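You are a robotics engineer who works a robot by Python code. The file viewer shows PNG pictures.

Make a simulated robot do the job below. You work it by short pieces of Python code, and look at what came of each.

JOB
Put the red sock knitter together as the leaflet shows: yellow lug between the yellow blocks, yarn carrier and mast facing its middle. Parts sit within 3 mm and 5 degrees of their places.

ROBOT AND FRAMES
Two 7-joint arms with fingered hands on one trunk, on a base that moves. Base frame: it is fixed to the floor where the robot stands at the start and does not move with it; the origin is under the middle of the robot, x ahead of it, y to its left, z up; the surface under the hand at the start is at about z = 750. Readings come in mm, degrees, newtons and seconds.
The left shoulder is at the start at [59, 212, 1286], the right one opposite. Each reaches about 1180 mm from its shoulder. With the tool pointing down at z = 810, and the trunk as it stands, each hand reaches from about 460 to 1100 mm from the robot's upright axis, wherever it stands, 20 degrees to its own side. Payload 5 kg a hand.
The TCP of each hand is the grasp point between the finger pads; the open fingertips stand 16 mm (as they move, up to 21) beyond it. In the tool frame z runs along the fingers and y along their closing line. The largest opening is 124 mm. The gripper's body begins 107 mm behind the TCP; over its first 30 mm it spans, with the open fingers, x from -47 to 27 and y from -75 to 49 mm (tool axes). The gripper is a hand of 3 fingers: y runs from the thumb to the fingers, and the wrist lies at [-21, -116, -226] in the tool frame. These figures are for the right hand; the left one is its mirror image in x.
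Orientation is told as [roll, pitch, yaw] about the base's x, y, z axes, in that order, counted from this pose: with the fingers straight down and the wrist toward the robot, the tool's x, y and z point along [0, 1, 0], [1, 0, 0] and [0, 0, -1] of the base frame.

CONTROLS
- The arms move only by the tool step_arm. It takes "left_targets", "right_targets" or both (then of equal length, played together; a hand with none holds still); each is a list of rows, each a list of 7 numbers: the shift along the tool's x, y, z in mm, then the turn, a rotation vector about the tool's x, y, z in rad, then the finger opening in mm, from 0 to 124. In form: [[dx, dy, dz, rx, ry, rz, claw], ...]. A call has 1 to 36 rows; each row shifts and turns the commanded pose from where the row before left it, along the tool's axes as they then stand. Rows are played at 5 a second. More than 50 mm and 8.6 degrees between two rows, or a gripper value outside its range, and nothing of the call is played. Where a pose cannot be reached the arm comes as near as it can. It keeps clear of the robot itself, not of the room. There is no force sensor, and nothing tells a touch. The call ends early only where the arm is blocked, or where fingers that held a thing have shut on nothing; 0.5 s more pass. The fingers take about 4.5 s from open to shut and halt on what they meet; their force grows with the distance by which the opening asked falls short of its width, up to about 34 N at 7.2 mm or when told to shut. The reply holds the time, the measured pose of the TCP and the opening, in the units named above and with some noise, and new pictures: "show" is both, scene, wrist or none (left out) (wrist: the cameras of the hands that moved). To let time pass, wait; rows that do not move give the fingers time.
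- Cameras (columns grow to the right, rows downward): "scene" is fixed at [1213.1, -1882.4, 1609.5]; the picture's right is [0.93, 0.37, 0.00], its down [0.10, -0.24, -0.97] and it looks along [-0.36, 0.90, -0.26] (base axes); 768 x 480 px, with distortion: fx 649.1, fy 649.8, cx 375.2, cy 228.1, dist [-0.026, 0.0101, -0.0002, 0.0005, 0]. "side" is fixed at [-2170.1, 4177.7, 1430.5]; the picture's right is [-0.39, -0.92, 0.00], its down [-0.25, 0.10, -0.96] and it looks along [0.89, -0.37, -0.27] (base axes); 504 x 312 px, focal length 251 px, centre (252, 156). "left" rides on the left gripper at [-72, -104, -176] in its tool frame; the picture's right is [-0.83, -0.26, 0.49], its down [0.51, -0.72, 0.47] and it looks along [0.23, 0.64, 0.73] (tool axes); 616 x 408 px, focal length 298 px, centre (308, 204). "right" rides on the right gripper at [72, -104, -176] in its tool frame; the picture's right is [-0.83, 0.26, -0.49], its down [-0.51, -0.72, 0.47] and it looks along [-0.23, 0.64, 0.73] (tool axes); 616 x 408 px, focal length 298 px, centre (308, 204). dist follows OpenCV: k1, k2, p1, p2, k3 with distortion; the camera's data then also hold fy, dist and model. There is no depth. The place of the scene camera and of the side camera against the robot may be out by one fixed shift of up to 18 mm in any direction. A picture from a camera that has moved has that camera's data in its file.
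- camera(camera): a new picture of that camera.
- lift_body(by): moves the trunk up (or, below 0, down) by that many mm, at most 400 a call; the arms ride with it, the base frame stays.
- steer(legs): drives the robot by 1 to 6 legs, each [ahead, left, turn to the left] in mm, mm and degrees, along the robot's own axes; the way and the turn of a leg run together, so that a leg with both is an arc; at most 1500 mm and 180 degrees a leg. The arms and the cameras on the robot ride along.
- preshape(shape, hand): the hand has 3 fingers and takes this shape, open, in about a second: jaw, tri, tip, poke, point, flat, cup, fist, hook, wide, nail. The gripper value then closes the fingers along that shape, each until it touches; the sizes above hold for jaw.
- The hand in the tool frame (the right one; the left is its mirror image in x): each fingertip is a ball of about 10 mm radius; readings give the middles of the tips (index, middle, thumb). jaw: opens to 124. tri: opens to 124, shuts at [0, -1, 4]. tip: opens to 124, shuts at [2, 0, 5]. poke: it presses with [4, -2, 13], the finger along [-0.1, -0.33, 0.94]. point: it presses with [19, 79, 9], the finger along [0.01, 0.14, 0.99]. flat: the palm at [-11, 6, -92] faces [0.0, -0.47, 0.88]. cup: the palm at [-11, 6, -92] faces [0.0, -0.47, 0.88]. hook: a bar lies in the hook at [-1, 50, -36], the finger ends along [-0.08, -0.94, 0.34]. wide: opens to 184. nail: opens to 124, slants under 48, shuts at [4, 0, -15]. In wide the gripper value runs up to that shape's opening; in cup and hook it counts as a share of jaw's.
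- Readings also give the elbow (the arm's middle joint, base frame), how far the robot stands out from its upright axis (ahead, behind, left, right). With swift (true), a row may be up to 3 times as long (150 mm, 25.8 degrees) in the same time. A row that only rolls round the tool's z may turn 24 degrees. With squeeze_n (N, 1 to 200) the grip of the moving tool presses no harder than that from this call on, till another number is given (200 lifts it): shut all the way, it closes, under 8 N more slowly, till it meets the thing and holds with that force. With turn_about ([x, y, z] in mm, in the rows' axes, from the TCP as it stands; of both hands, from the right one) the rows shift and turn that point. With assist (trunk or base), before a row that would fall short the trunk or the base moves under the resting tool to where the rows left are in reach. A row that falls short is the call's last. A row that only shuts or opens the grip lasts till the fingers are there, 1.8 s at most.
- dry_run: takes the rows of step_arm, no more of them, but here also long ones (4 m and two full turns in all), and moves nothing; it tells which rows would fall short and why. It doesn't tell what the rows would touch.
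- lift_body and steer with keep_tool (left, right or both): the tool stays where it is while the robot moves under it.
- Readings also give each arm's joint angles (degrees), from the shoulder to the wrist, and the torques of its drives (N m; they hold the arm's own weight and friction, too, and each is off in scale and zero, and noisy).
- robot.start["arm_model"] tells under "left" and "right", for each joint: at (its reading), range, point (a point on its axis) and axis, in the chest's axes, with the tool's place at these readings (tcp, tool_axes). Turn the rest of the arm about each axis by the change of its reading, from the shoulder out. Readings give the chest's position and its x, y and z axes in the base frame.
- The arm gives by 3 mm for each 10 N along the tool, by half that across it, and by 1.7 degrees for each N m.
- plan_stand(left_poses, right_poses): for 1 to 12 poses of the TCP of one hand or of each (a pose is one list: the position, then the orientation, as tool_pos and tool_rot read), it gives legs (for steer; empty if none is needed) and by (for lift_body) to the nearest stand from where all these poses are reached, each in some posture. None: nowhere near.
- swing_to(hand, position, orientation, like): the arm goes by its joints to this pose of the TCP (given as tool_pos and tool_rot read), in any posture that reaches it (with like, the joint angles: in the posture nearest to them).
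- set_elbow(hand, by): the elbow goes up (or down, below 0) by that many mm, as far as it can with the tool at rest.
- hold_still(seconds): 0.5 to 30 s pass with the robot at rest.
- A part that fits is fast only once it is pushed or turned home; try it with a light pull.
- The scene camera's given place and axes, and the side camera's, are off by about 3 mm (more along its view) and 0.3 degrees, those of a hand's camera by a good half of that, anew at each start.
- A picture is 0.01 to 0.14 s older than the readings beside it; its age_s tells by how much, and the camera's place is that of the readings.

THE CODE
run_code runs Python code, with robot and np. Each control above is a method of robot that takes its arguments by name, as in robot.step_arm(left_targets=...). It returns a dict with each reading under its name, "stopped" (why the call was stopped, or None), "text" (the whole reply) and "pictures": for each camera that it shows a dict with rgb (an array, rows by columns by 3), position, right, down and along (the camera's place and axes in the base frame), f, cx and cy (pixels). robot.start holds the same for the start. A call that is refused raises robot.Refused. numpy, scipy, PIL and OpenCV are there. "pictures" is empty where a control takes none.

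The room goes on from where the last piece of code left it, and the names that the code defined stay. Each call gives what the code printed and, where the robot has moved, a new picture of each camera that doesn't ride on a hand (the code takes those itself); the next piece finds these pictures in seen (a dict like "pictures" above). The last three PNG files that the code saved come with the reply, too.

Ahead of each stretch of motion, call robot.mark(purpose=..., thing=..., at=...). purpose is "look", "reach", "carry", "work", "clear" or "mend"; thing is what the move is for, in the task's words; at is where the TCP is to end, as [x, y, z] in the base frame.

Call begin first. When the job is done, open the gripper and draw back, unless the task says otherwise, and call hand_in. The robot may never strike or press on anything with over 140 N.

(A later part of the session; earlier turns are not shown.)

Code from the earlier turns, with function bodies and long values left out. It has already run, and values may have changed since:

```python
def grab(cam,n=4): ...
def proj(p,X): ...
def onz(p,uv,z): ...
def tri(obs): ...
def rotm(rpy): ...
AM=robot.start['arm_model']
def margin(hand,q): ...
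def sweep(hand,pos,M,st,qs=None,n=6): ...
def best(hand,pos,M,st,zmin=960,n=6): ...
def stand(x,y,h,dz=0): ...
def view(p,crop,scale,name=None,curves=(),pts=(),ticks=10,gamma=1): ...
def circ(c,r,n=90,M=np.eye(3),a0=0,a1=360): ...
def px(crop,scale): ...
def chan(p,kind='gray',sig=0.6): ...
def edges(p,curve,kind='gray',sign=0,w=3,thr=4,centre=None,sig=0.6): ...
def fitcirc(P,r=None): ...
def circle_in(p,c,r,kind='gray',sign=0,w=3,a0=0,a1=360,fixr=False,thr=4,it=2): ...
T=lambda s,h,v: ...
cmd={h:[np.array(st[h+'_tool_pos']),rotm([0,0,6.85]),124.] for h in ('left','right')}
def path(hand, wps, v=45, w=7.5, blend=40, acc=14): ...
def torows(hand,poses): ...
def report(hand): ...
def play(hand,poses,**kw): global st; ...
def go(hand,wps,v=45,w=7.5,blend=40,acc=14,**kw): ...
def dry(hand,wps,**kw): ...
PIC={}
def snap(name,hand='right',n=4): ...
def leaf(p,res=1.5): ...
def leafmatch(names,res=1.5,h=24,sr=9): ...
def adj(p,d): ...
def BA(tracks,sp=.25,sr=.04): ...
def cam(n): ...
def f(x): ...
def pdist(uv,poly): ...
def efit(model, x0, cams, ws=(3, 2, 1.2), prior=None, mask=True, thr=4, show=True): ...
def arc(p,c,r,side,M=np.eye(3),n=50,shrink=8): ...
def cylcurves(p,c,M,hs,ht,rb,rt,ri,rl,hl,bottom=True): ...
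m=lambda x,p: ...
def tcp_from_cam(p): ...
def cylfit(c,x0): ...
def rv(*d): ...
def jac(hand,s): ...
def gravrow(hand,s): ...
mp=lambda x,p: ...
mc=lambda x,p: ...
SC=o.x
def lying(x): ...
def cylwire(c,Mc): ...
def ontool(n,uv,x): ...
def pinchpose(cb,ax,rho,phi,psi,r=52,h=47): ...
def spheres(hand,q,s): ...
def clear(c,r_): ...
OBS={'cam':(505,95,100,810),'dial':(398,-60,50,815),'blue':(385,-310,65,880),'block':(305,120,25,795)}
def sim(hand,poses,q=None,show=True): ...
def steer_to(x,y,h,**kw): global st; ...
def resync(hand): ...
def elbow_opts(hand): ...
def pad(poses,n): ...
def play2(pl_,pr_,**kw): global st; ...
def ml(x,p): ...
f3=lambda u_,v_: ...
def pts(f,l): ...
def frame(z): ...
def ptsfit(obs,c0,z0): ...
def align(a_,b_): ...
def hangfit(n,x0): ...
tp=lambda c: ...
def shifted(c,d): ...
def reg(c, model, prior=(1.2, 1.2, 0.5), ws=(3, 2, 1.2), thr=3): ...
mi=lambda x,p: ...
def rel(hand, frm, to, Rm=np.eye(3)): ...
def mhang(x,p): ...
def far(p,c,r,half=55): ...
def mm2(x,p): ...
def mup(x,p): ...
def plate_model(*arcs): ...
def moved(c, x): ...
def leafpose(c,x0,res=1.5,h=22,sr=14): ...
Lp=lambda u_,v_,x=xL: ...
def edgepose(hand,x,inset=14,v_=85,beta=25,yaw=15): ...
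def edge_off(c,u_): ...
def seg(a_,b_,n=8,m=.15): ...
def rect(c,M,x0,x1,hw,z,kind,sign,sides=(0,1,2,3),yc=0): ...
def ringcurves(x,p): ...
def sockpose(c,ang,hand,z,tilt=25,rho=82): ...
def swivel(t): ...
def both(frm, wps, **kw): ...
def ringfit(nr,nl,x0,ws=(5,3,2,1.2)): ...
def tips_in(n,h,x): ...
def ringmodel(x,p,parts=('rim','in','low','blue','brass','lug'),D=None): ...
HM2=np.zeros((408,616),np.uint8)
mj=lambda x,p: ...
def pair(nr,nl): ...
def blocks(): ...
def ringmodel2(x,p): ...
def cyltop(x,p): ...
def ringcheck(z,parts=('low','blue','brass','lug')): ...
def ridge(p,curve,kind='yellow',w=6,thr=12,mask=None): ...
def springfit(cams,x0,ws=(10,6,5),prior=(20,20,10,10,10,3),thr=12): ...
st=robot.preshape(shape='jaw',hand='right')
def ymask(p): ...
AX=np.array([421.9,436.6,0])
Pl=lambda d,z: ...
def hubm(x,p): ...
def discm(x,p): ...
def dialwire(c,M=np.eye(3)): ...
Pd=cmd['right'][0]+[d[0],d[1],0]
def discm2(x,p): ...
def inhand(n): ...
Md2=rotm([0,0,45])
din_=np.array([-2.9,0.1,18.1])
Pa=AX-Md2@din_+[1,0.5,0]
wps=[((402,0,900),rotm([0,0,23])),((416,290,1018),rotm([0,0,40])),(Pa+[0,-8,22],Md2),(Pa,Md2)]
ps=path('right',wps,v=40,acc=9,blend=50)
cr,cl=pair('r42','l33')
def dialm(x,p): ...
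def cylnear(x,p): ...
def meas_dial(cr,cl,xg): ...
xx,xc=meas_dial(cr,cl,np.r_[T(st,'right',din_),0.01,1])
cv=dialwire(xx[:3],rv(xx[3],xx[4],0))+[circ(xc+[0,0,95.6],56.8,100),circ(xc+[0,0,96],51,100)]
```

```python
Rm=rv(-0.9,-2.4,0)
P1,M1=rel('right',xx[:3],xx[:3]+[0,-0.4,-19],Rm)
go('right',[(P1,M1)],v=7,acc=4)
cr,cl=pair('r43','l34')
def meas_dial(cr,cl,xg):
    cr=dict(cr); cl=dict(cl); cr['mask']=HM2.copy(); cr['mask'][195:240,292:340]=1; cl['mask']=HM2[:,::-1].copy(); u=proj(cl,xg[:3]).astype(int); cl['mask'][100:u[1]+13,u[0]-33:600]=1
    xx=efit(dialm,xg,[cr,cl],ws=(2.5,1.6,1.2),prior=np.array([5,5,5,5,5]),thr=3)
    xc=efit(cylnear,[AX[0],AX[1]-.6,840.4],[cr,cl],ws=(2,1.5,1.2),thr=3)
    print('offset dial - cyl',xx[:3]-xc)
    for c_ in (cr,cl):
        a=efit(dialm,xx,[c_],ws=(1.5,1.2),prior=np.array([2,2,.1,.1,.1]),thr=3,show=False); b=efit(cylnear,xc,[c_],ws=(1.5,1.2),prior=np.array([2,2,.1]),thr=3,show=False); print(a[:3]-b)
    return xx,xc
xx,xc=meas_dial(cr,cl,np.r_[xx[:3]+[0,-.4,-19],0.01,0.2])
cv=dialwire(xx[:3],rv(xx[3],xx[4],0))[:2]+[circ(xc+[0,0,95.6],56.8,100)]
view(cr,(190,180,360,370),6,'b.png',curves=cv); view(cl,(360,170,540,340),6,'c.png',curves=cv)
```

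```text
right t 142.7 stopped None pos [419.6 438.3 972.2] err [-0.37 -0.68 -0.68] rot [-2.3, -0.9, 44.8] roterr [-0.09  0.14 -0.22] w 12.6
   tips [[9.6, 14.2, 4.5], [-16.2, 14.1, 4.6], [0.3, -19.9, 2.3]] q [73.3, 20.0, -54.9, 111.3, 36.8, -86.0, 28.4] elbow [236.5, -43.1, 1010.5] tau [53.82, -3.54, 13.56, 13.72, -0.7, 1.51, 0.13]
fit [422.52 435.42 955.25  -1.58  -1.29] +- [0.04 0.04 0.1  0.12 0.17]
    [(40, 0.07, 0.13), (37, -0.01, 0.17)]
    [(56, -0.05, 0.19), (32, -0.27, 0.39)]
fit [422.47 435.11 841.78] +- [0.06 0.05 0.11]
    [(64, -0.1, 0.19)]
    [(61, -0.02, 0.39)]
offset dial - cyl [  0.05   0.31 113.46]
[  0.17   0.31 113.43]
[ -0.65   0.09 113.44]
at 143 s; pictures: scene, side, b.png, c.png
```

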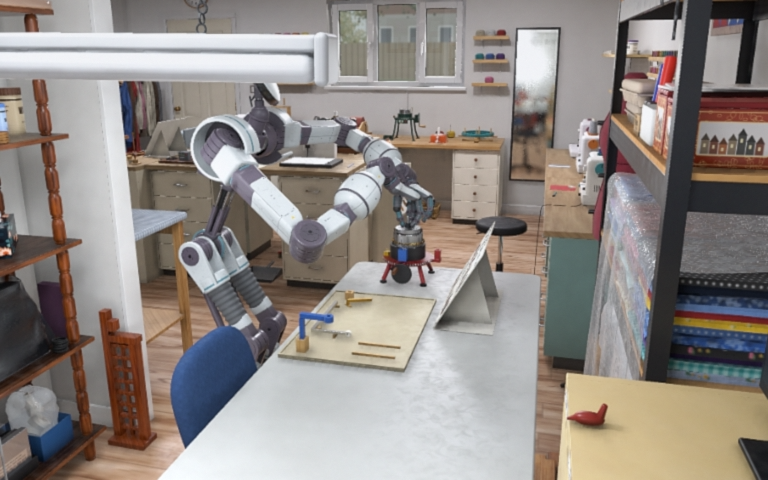

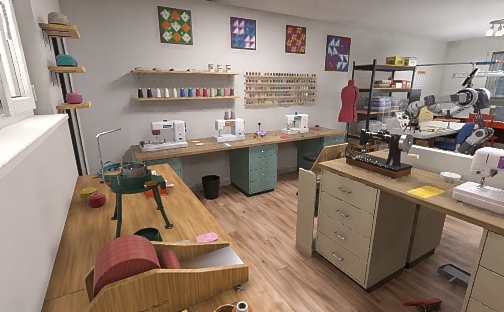

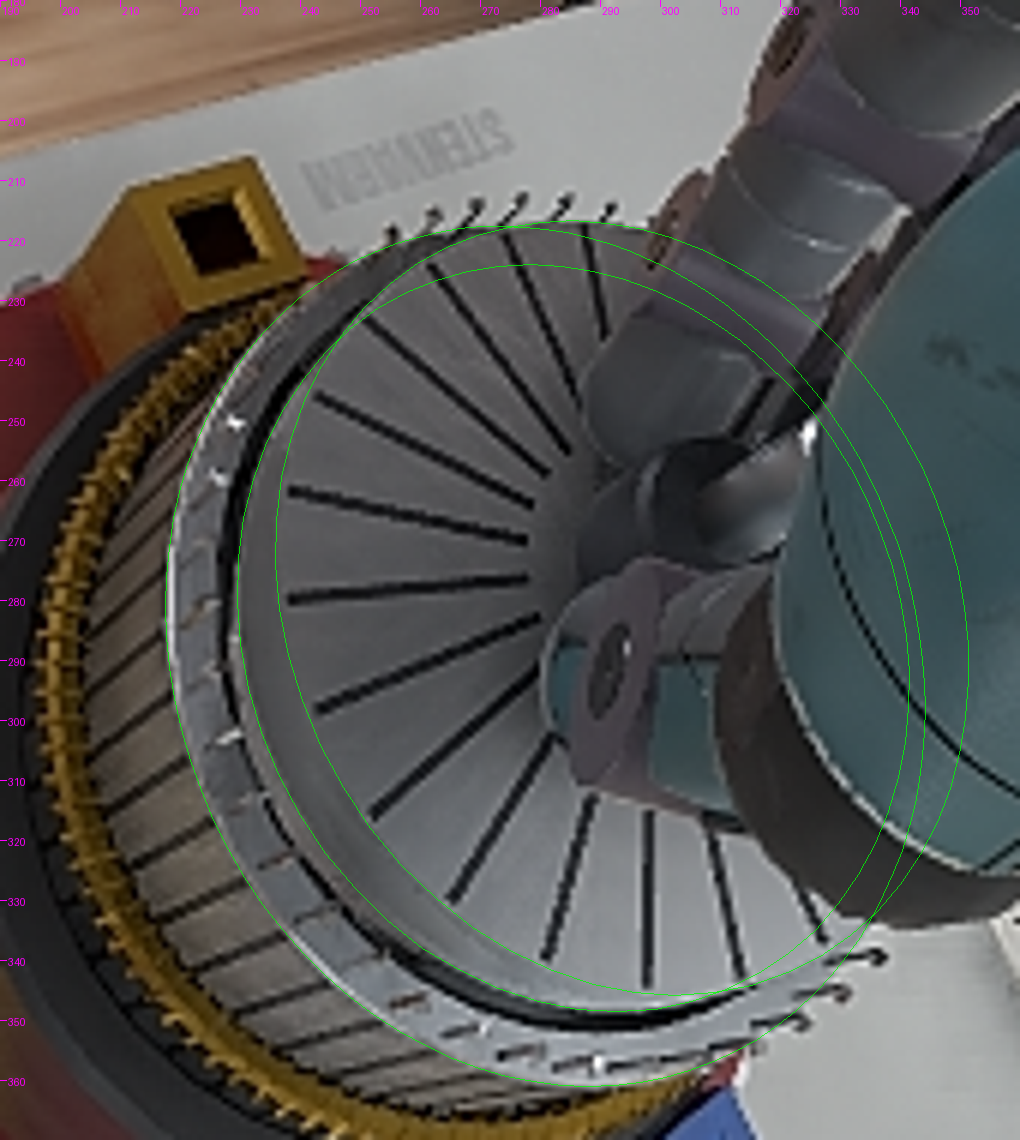

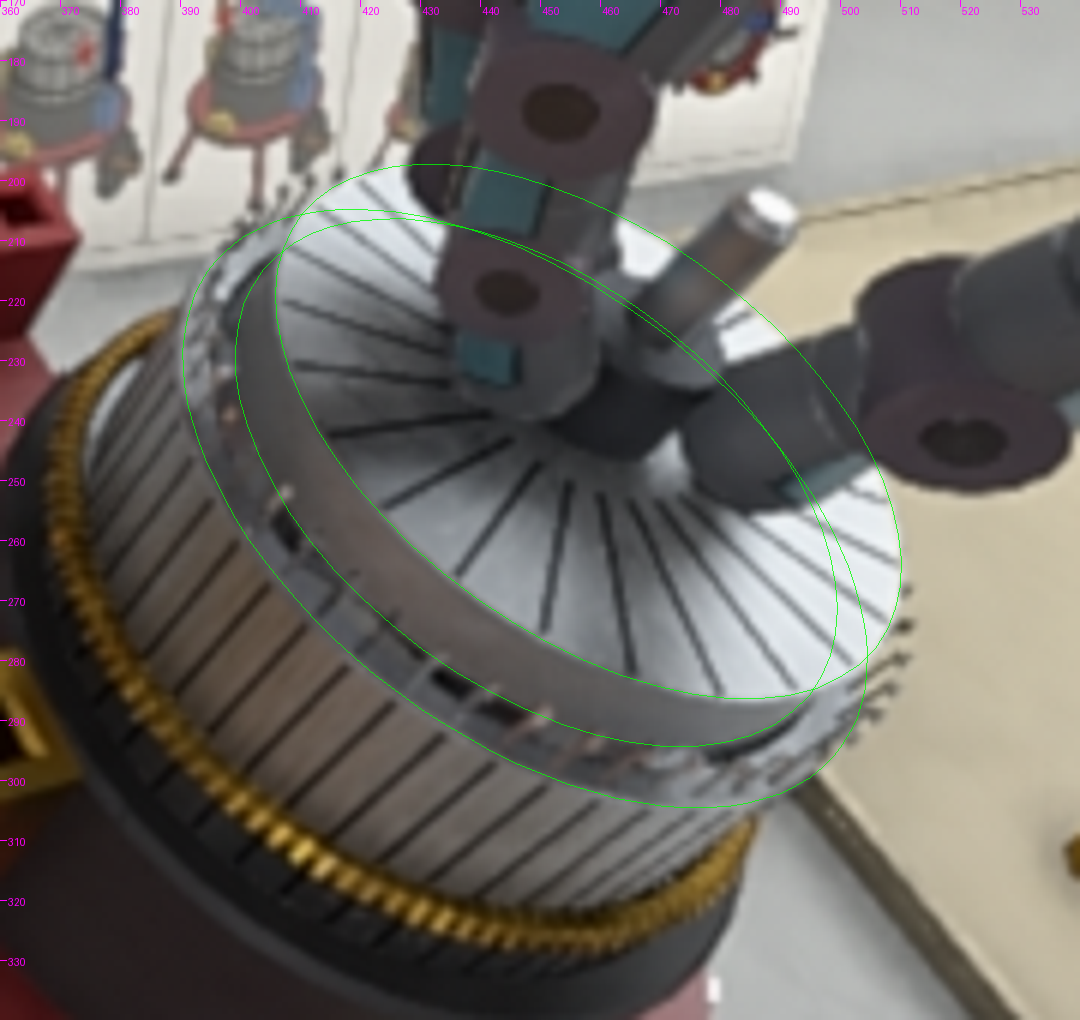

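```python
P1,M1=rel('right',xx[:3],xx[:3]+[0,-0.2,-21],rv(.6,.5,0))
go('right',[(P1,M1)],v=5,acc=3)
cr,cl=pair('r44','l35')
xx,xc=meas_dial(cr,cl,np.r_[T(st,'right',din_+[0,0,.5]),0.01,0.2])
view(cr,(190,180,360,370),6,'b.png'); view(cl,(360,170,540,340),6,'c.png')
```

```text
right t 144.0 stopped None pos [420.8 438.1 954.7] err [ 0.68 -0.5   2.76] rot [-1.4, -1.2, 44.8] roterr [ 0.16  0.06 -0.2 ] w 12.7
   tips [[9.6, 14.2, 4.5], [-16.2, 14.1, 4.6], [0.0, -19.1, 2.8]] q [72.0, 20.6, -55.5, 110.7, 36.4, -83.5, 28.5] elbow [227.9, -48.3, 999.9] tau [49.74, -2.59, 10.83, 13.06, -0.09, 0.63, -0.07]
fit [422.43 436.19 936.19  -0.97  -0.13] +- [0.05 0.06 0.13 0.12 0.25]
    [(46, 0.07, 0.33), (25, -0.17, 0.37)]
    [(58, -0.05, 0.2), (16, 0.33, 0.61)]
fit [423.06 434.44 840.32] +- [0.05 0.06 0.1 ]
    [(62, -0.0, 0.22)]
    [(63, -0.03, 0.31)]
offset dial - cyl [-0.63  1.75 95.88]
[-0.88  1.65 95.86]
[-0.61  1.66 95.89]
at 144 s; pictures: scene, side, b.png, c.png
```

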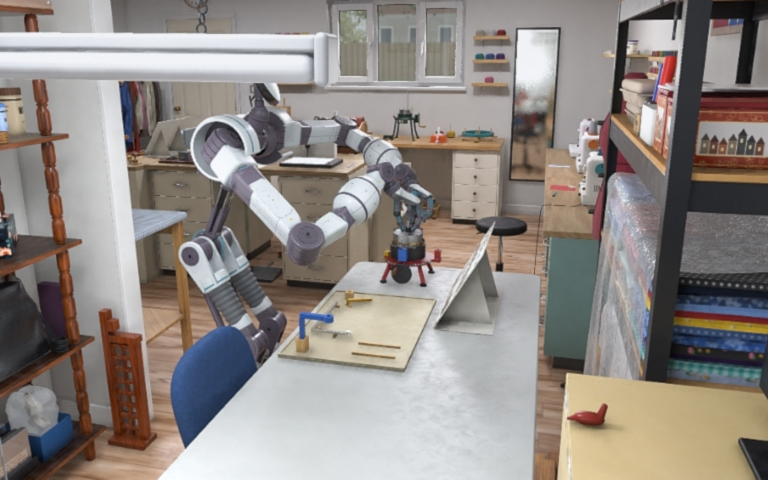

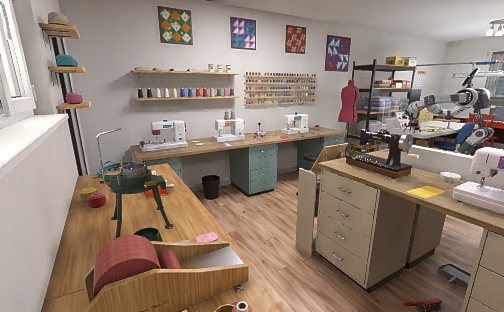

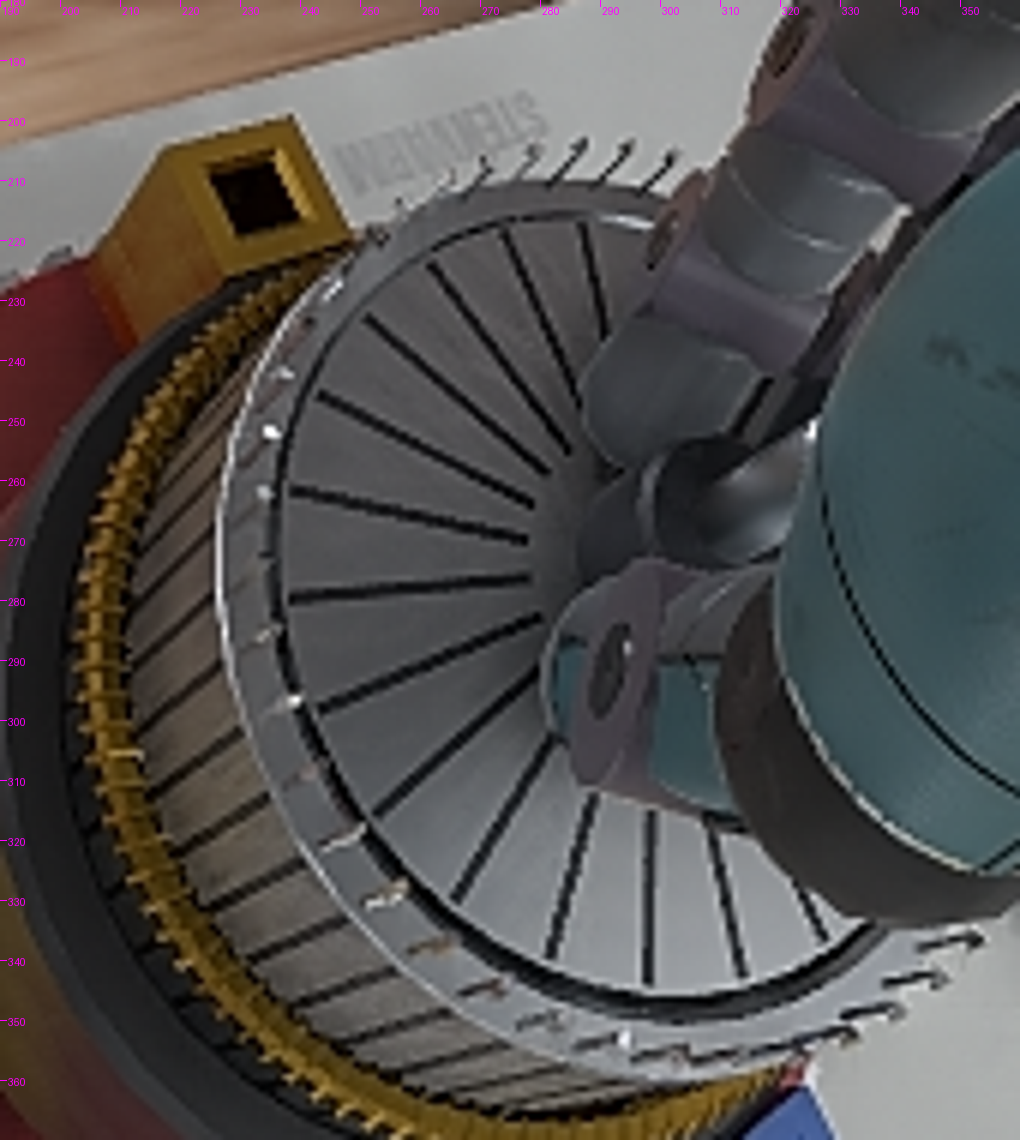

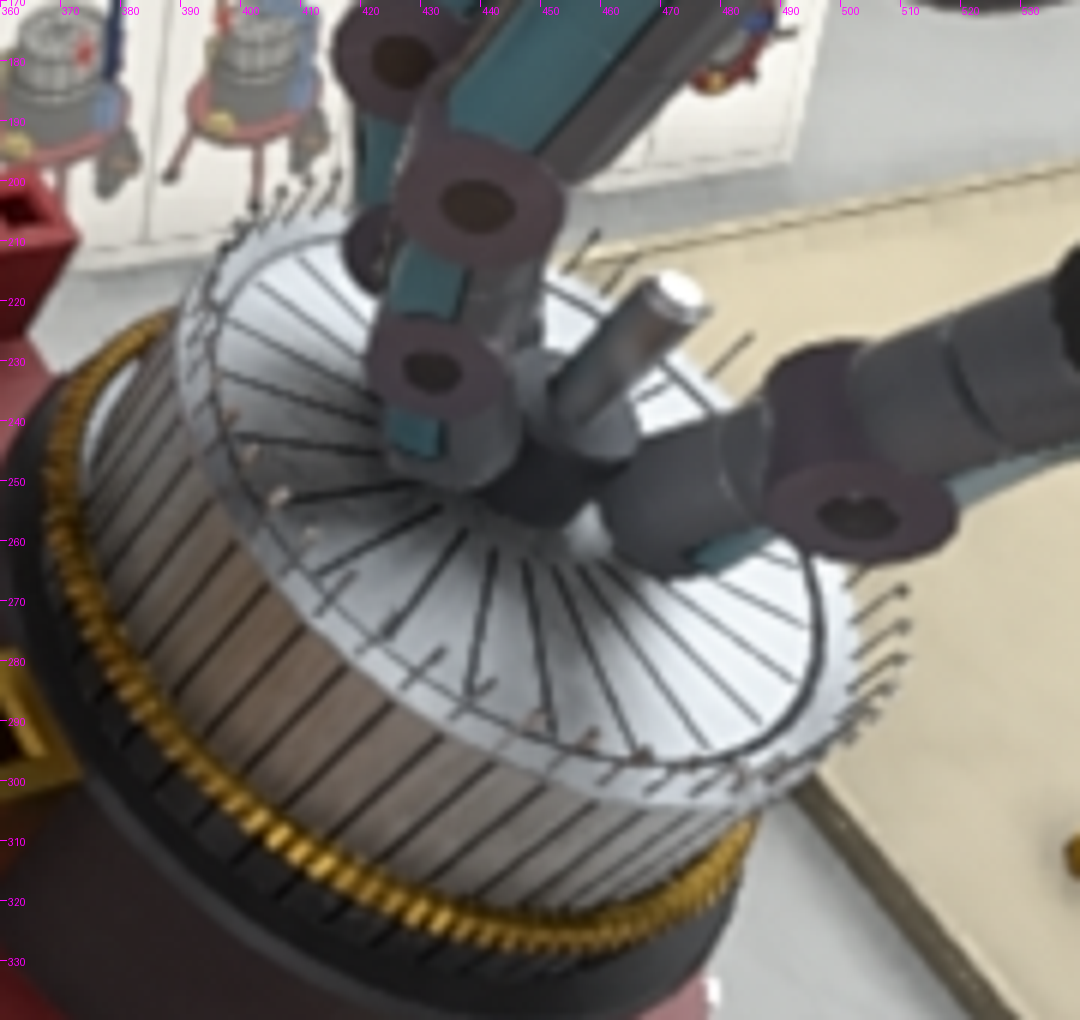

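```python
def where(X,m=15):
    for n in PIC:
        c=cam(n); d=(np.array(X)-c['position'])@c['along']
        if d>0:
            u=proj(c,np.array(X,float))
            if m<u[0]<616-m and m<u[1]<408-m and not (HM2 if PIC[n]['hand']=='right' else HM2[:,::-1])[int(u[1]),int(u[0])]: print(n,u.round(),round(d),c['position'].round())
where([375,-315,850])
sc=adj(grab('scene',12),SC); view(sc,(280,280,380,365),12,'a.png')
```

```text
l2 [411. 214.] 907 [579. 623. 892.]
l3 [409. 190.] 776 [594. 475. 835.]
l4 [413. 197.] 769 [591. 471. 833.]
l5 [416. 200.] 769 [588. 475. 857.]
at 144 s; pictures: a.png
```

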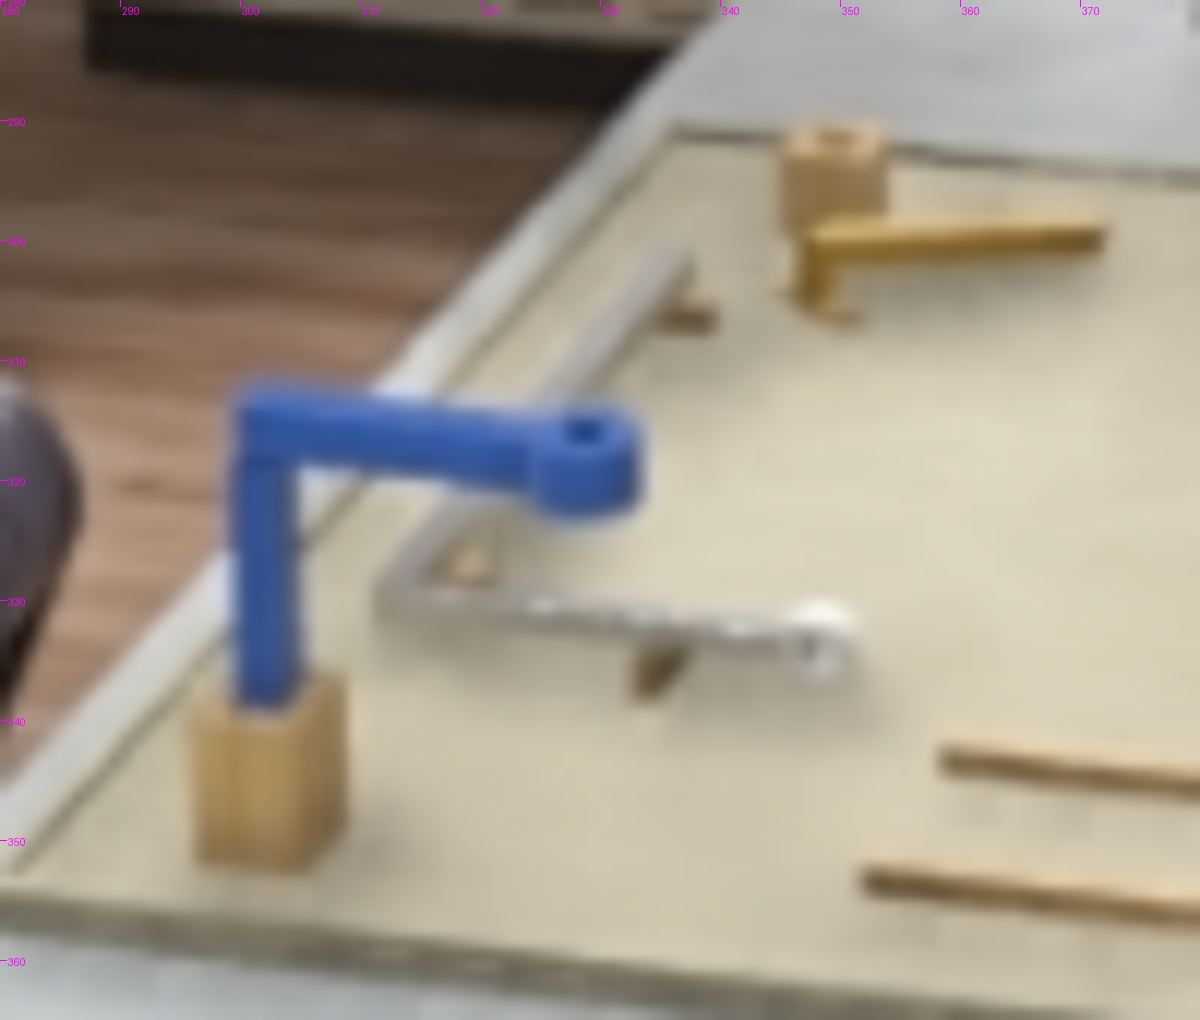

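```python
view(cam('l2'),(380,170,470,260),10,'a.png'); view(cam('l5'),(380,160,470,250),10,'b.png')
for nm,uv,z in [('blk FL',(296.2,352.0),758),('blk FR',(305.7,352.7),758),('blk BR',(309,347.5),758),('mast eye',(348.3,333.3),772)]: print(nm,onz(sc,uv,z))
print(onz(cam('r38'),(386,347),772))
for n in ('r26','r27','r28','r25'): print(n,proj(cam(n),np.array([410,-315,870.])),cam(n)['position'])
view(cam('r38'),(270,10,400,130),9,'c.png')
```

```text
blk FL [ 340.33 -338.35  758.  ]
blk FR [ 368.65 -332.09  758.  ]
blk BR [ 361.37 -296.97  758.  ]
mast eye [ 441.93 -187.62  772.  ]
[ 444.3  -187.78  772.  ]
r26 [2510.03 1262.12] [ 332.02  325.54 1070.98]
r27 [372.67 678.22] [ 513.02 -151.67 1073.91]
r28 [ 724.95 1312.62] [ 545.63 -147.47  974.71]
r25 [2223.99 1141.71] [ 330.31  325.04 1085.97]
at 144 s; pictures: a.png, b.png, c.png
```

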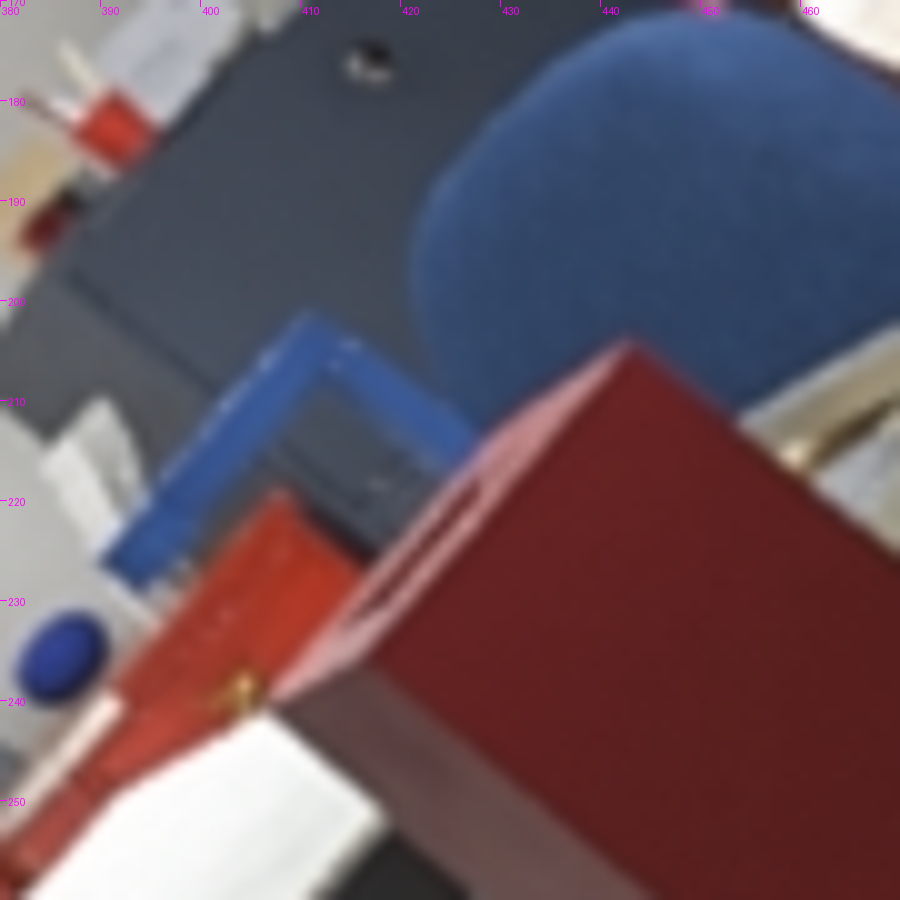

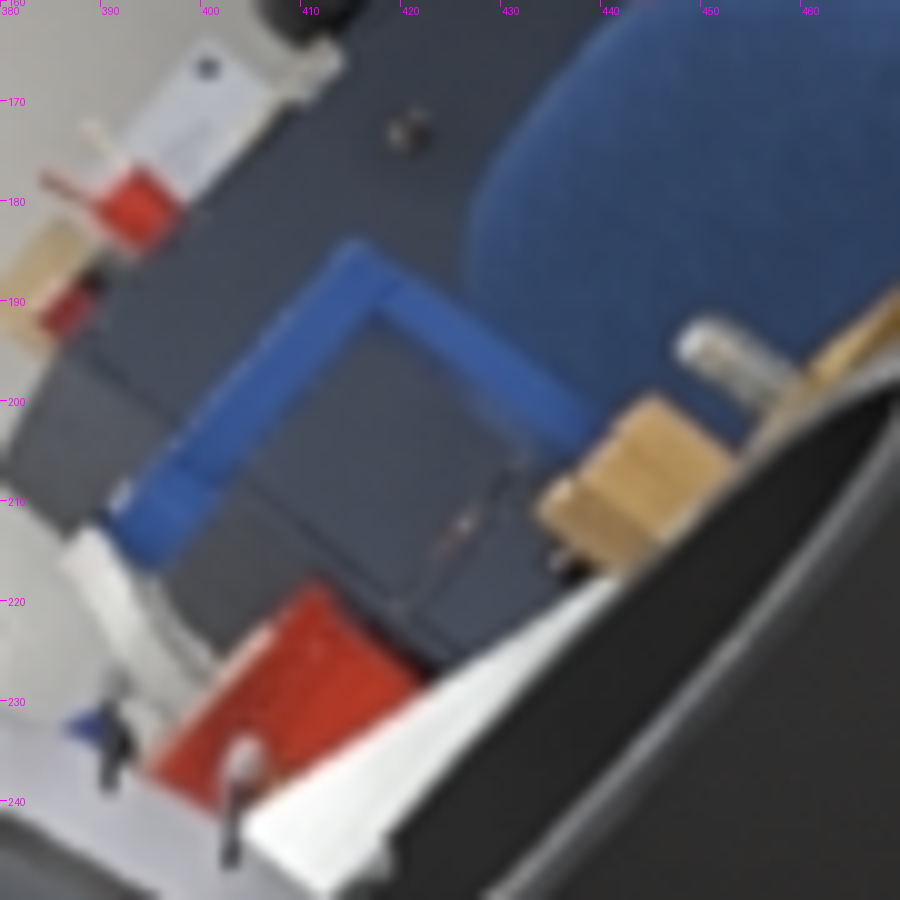

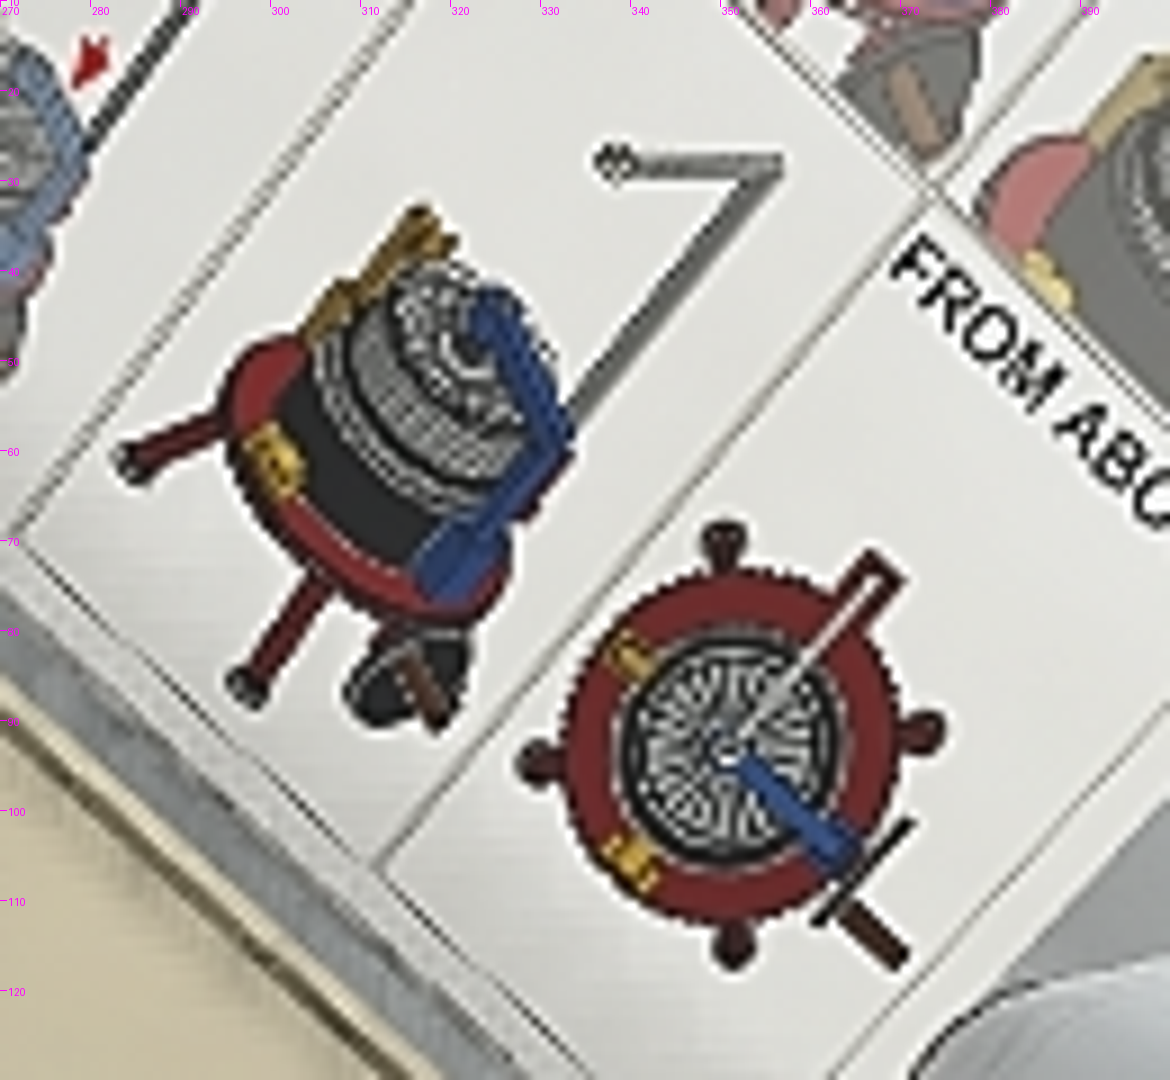

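```python
for z in (872,876,880): print(z,onz(sc,(302.6,313),z),onz(sc,(328.6,315.7),z))
print(tri([(sc,(302.4,315.7)),(cam('l5'),(416,187.5)),(cam('l2'),(411.5,204.5))]))
print(tri([(sc,(328.6,318.6)),(cam('l5'),(396,211)),(cam('l2'),(395,224))]))
print(AM['right']['range'])
OBS['cyl']=(422.2,435.3,60,951); OBS['pin']=(422.2,435.3,12,980)
G0=np.array([385,-314,874.]); G1=np.array([427,387,990.])
for y0 in (-83,97):
    wps=[(cmd['right'][0]+[0,0,55],None,36),((420,300,1010),rotm([0,0,40 if y0<0 else 50])),(G0+[0,0,70],rotm([0,0,y0])),(G0,rotm([0,0,y0]))]
    ps=path('right',wps); print('yaw',y0,len(ps)); q=sim('right',ps)
    sv=cmd['right']; cmd['right']=[G0,rotm([0,0,y0]),0]
    ps=path('right',[(G0+[0,0,60],),(G1+[0,-60,50],rotm([0,0,y0+90])),(G1,)]); cmd['right']=sv
    sim('right',ps,q)
```

```text
872 [ 350.13 -308.98  872.  ] [ 430.33 -299.18  872.  ]
876 [ 354.84 -317.58  876.  ] [ 434.6  -307.83  876.  ]
880 [ 359.54 -326.17  880.  ] [ 438.86 -316.48  880.  ]
(array([ 352.02, -315.34,  868.21]), [[-0.21, -0.64], [0.15, 1.16], [0.13, -0.39]])
(array([ 433.  , -305.84,  866.86]), [[-0.13, -0.3], [0.32, 0.56], [-0.17, -0.18]])
[[-66.0, 170.0], [-23.0, 147.0], [-147.0, 147.0], [2.0, 144.0], [-164.0, 164.0], [-115.0, 115.0], [-172.0, 172.0]]
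yaw -83 25
q [  24.79   70.57  -11.04  110.27   34.1  -102.39  109.26] margin 13 elbow [ -49.98 -391.47 1122.42] wrist [ 349.56 -201.55 1099.51]
   {('tips', 'cyl'): (-7, 0), ('tips', 'pin'): (-22, 0), ('knuck', 'cyl'): (39, 0), ('knuck', 'pin'): (28, 0), ('thumb', 'pin'): (42, 0), ('tips', 'blue'): (-22, 24), ('knuck', 'blue'): (17, 24), ('thumb', 'blue'): (35, 24)}
q [  76.39   20.83  -58.5   115.08   25.79 -104.56   64.34] margin 10 elbow [ 248.63  -45.06 1029.85] wrist [ 314.44  351.74 1215.5 ]
   {('tips', 'blue'): (-14, 0), ('knuck', 'blue'): (31, 0), ('tips', 'cyl'): (17, 19), ('tips', 'pin'): (16, 19)}
yaw 97 22
q [ 41.46  75.59 -24.84  77.64 114.56 -87.04 -99.82] margin 28 elbow [ -16.24 -398.11 1170.45] wrist [ 420.12 -426.23 1099.53]
   {('tips', 'cyl'): (-7, 0), ('tips', 'pin'): (-22, 0), ('knuck', 'cyl'): (39, 0), ('knuck', 'pin'): (28, 0), ('thumb', 'pin'): (42, 0), ('tips', 'blue'): (-22, 21), ('knuck', 'blue'): (17, 21), ('thumb', 'blue'): (35, 21)}
q [  99.4    12.49  -77.22   72.88  108.27 -112.9  -113.25] margin 2 elbow [ 323.06   36.79 1184.34] wrist [ 539.14  422.23 1215.57]
   {('tips', 'blue'): (-14, 0), ('knuck', 'blue'): (31, 0), ('tips', 'cyl'): (17, 19), ('tips', 'pin'): (16, 19)}
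at 144 s; pictures: none, as the robot has not moved
```

```python
p0,M0,_=cmd['right']
robot.mark(purpose='clear',thing='dial',at=[420,438,1005])
play('right',[(p0+[0,-0.8,2.5],M0,0),(p0+[0,-0.8,2.5],M0,32)])
BP=np.array([352,-315.3,868.]); ba=6.7; be=np.array([np.cos(np.radians(ba)),np.sin(np.radians(ba)),0]); Mb=rotm([0,0,ba-90])
G0=BP+30*be+[0,0,3.5]
wps=[(p0+[0,0,68],None,36),((410,250,1020),rotm([0,0,12]),40),(G0+[0,30,75],Mb,40),(G0+[0,0,42],Mb,40)]
ps=path('right',wps,blend=25); print(len(ps)); sim('right',ps); print([p[0].round().tolist() for p in ps[:6]])
robot.mark(purpose='reach',thing='blue arm',at=G0.round().tolist())
go('right',wps,blend=25)
cr,cl=pair('r45','l36')
view(cr,(0,0,616,408),2,'b.png',ticks=50,pts=[BP+[0,0,7.5],BP+81.6*be+[0,0,7.5]])
view(cl,(300,150,616,408),3.5,'c.png',ticks=20)
```

```text
right t 145.8 stopped None pos [418.9 437.9 955.3] err [-1.22  0.1   0.86] rot [-1.4, -1.2, 44.8] roterr [ 0.16  0.06 -0.2 ] w 36.3
   tips [[8.4, 26.2, 5.2], [-16.3, 25.9, 4.7], [0.4, -33.3, 3.7]] q [72.0, 20.7, -55.5, 110.9, 36.5, -83.6, 28.5] elbow [227.0, -48.4, 1001.0] tau [50.04, -2.2, 11.1, 12.31, -0.35, 0.79, 0.12]
22
q [  23.44   67.23   -2.75  112.59   32.1  -108.7   104.03] margin 6 elbow [ -54.13 -383.38 1100.33] wrist [ 346.92 -199.29 1139.06]
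   {('tips', 'cyl'): (-5, 0), ('tips', 'pin'): (-22, 0), ('knuck', 'cyl'): (42, 0), ('knuck', 'pin'): (30, 0), ('thumb', 'pin'): (44, 0), ('tips', 'blue'): (12, 21)}
[[420.0, 438.0, 968.0], [420.0, 438.0, 996.0], [419.0, 421.0, 1019.0], [417.0, 379.0, 1020.0], [415.0, 337.0, 1020.0], [412.0, 294.0, 1020.0]]
right t 150.7 stopped None pos [ 378.7 -315.9  914.8] err [-3.1 -4.1  1.3] rot [-0.1, 0.1, -83.1] roterr [0.09 0.11 0.2 ] w 39.3
   tips [[8.5, 28.9, 5.5], [-16.1, 29.3, 4.2], [0.2, -30.3, 3.9]] q [28.0, 78.6, -15.6, 112.7, 42.1, -101.0, 113.5] elbow [-45.6, -410.2, 1187.3] tau [24.15, 32.13, 15.34, 5.3, -1.4, -0.78, 0.11]
at 151 s; pictures: scene, side, b.png, c.png
```

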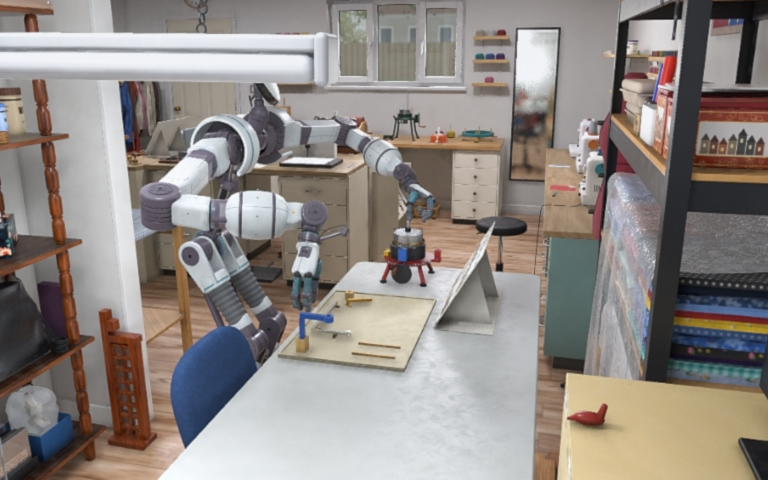

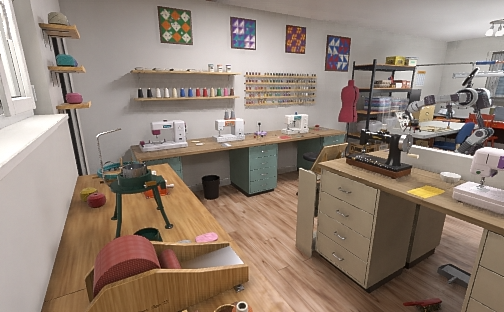

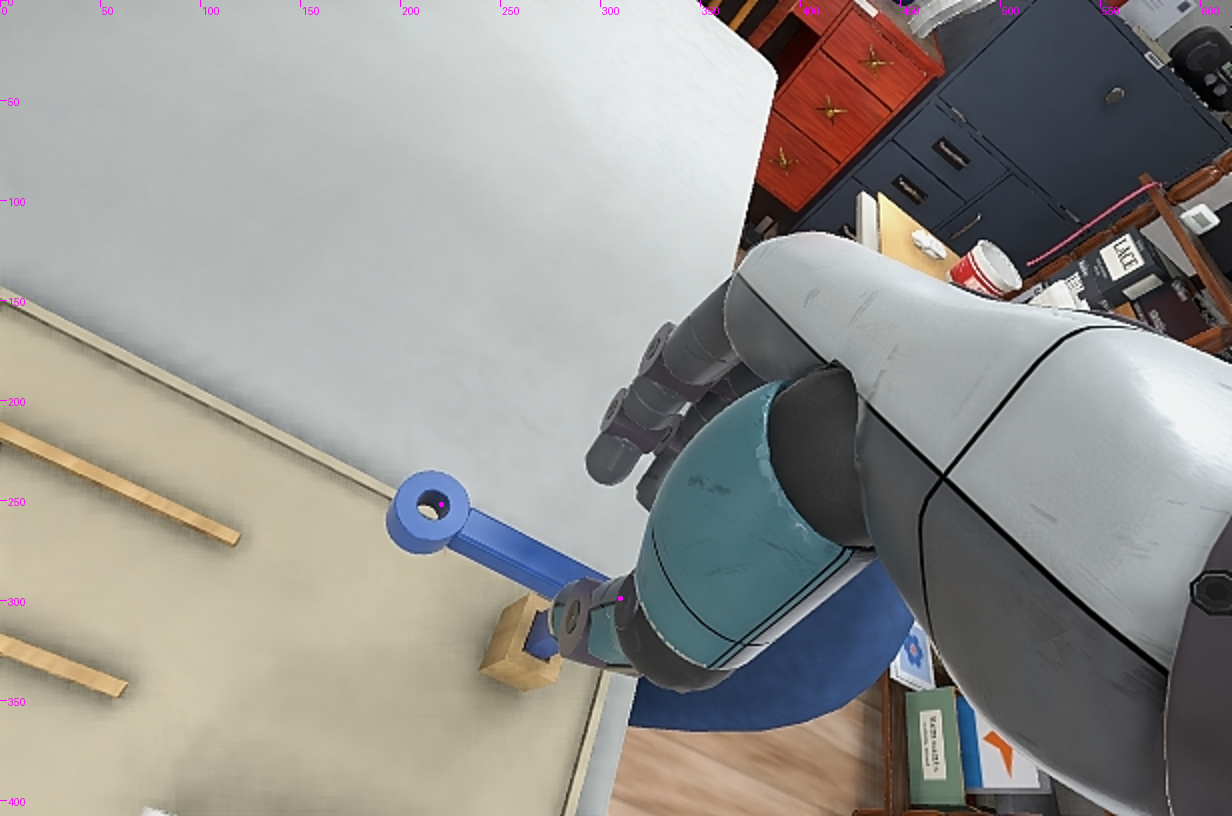

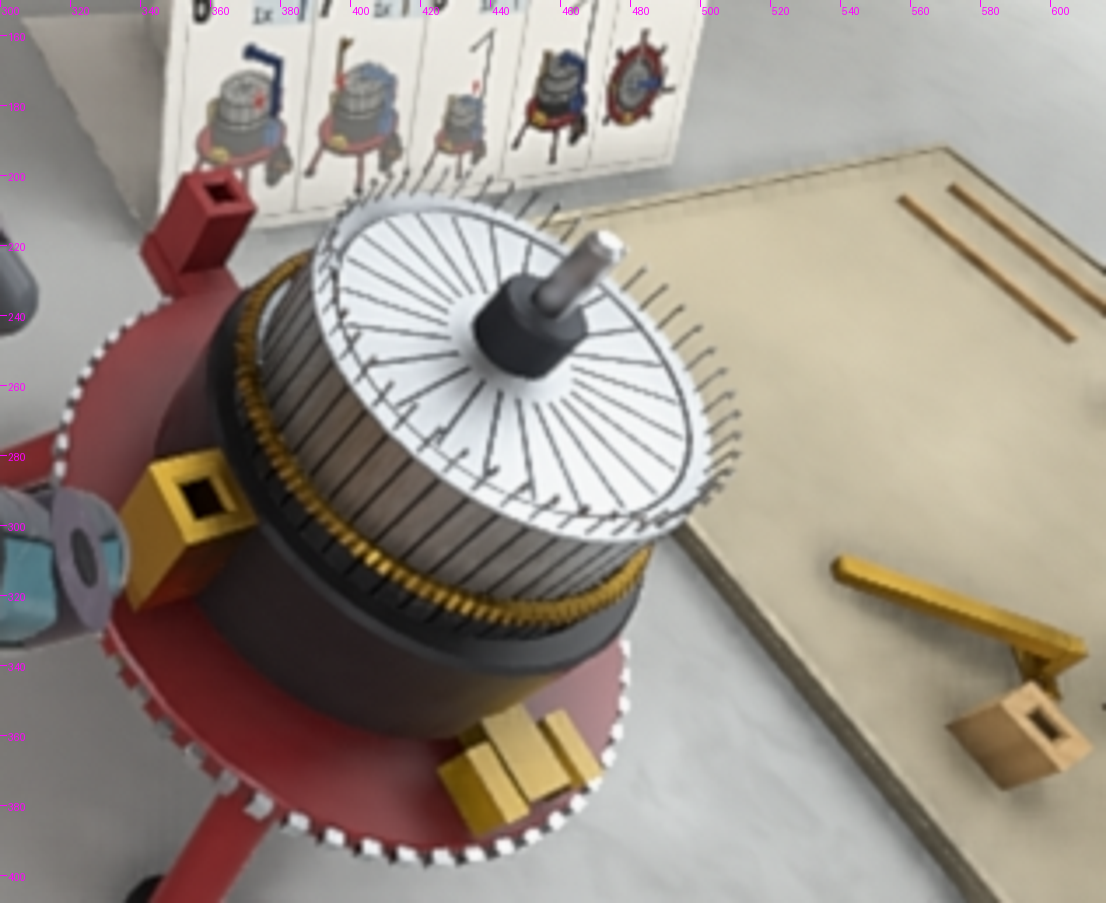

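```python
view(cr,(185,225,315,355),8,'a.png')
sc2=adj(grab('scene',12),SC); view(sc2,(280,280,360,360),12,'b.png',pts=T(st,'right',st['right_fingertips']))
print(tri([(sc,(328.6,315.7)),(cr,(216.3,252.3))]))
print(tcp_from_cam(PIC['r45']))
```

```text
(array([ 434.48, -304.68,  874.53]), [[0.45, 0.07], [1.78, 0.31]])
(array([ 378.68, -316.89,  912.9 ]), array([[ 0.99,  0.12, -0.  ],
       [ 0.12, -0.99,  0.  ],
       [-0.  , -0.  , -1.  ]]))
at 151 s; pictures: a.png, b.png
```

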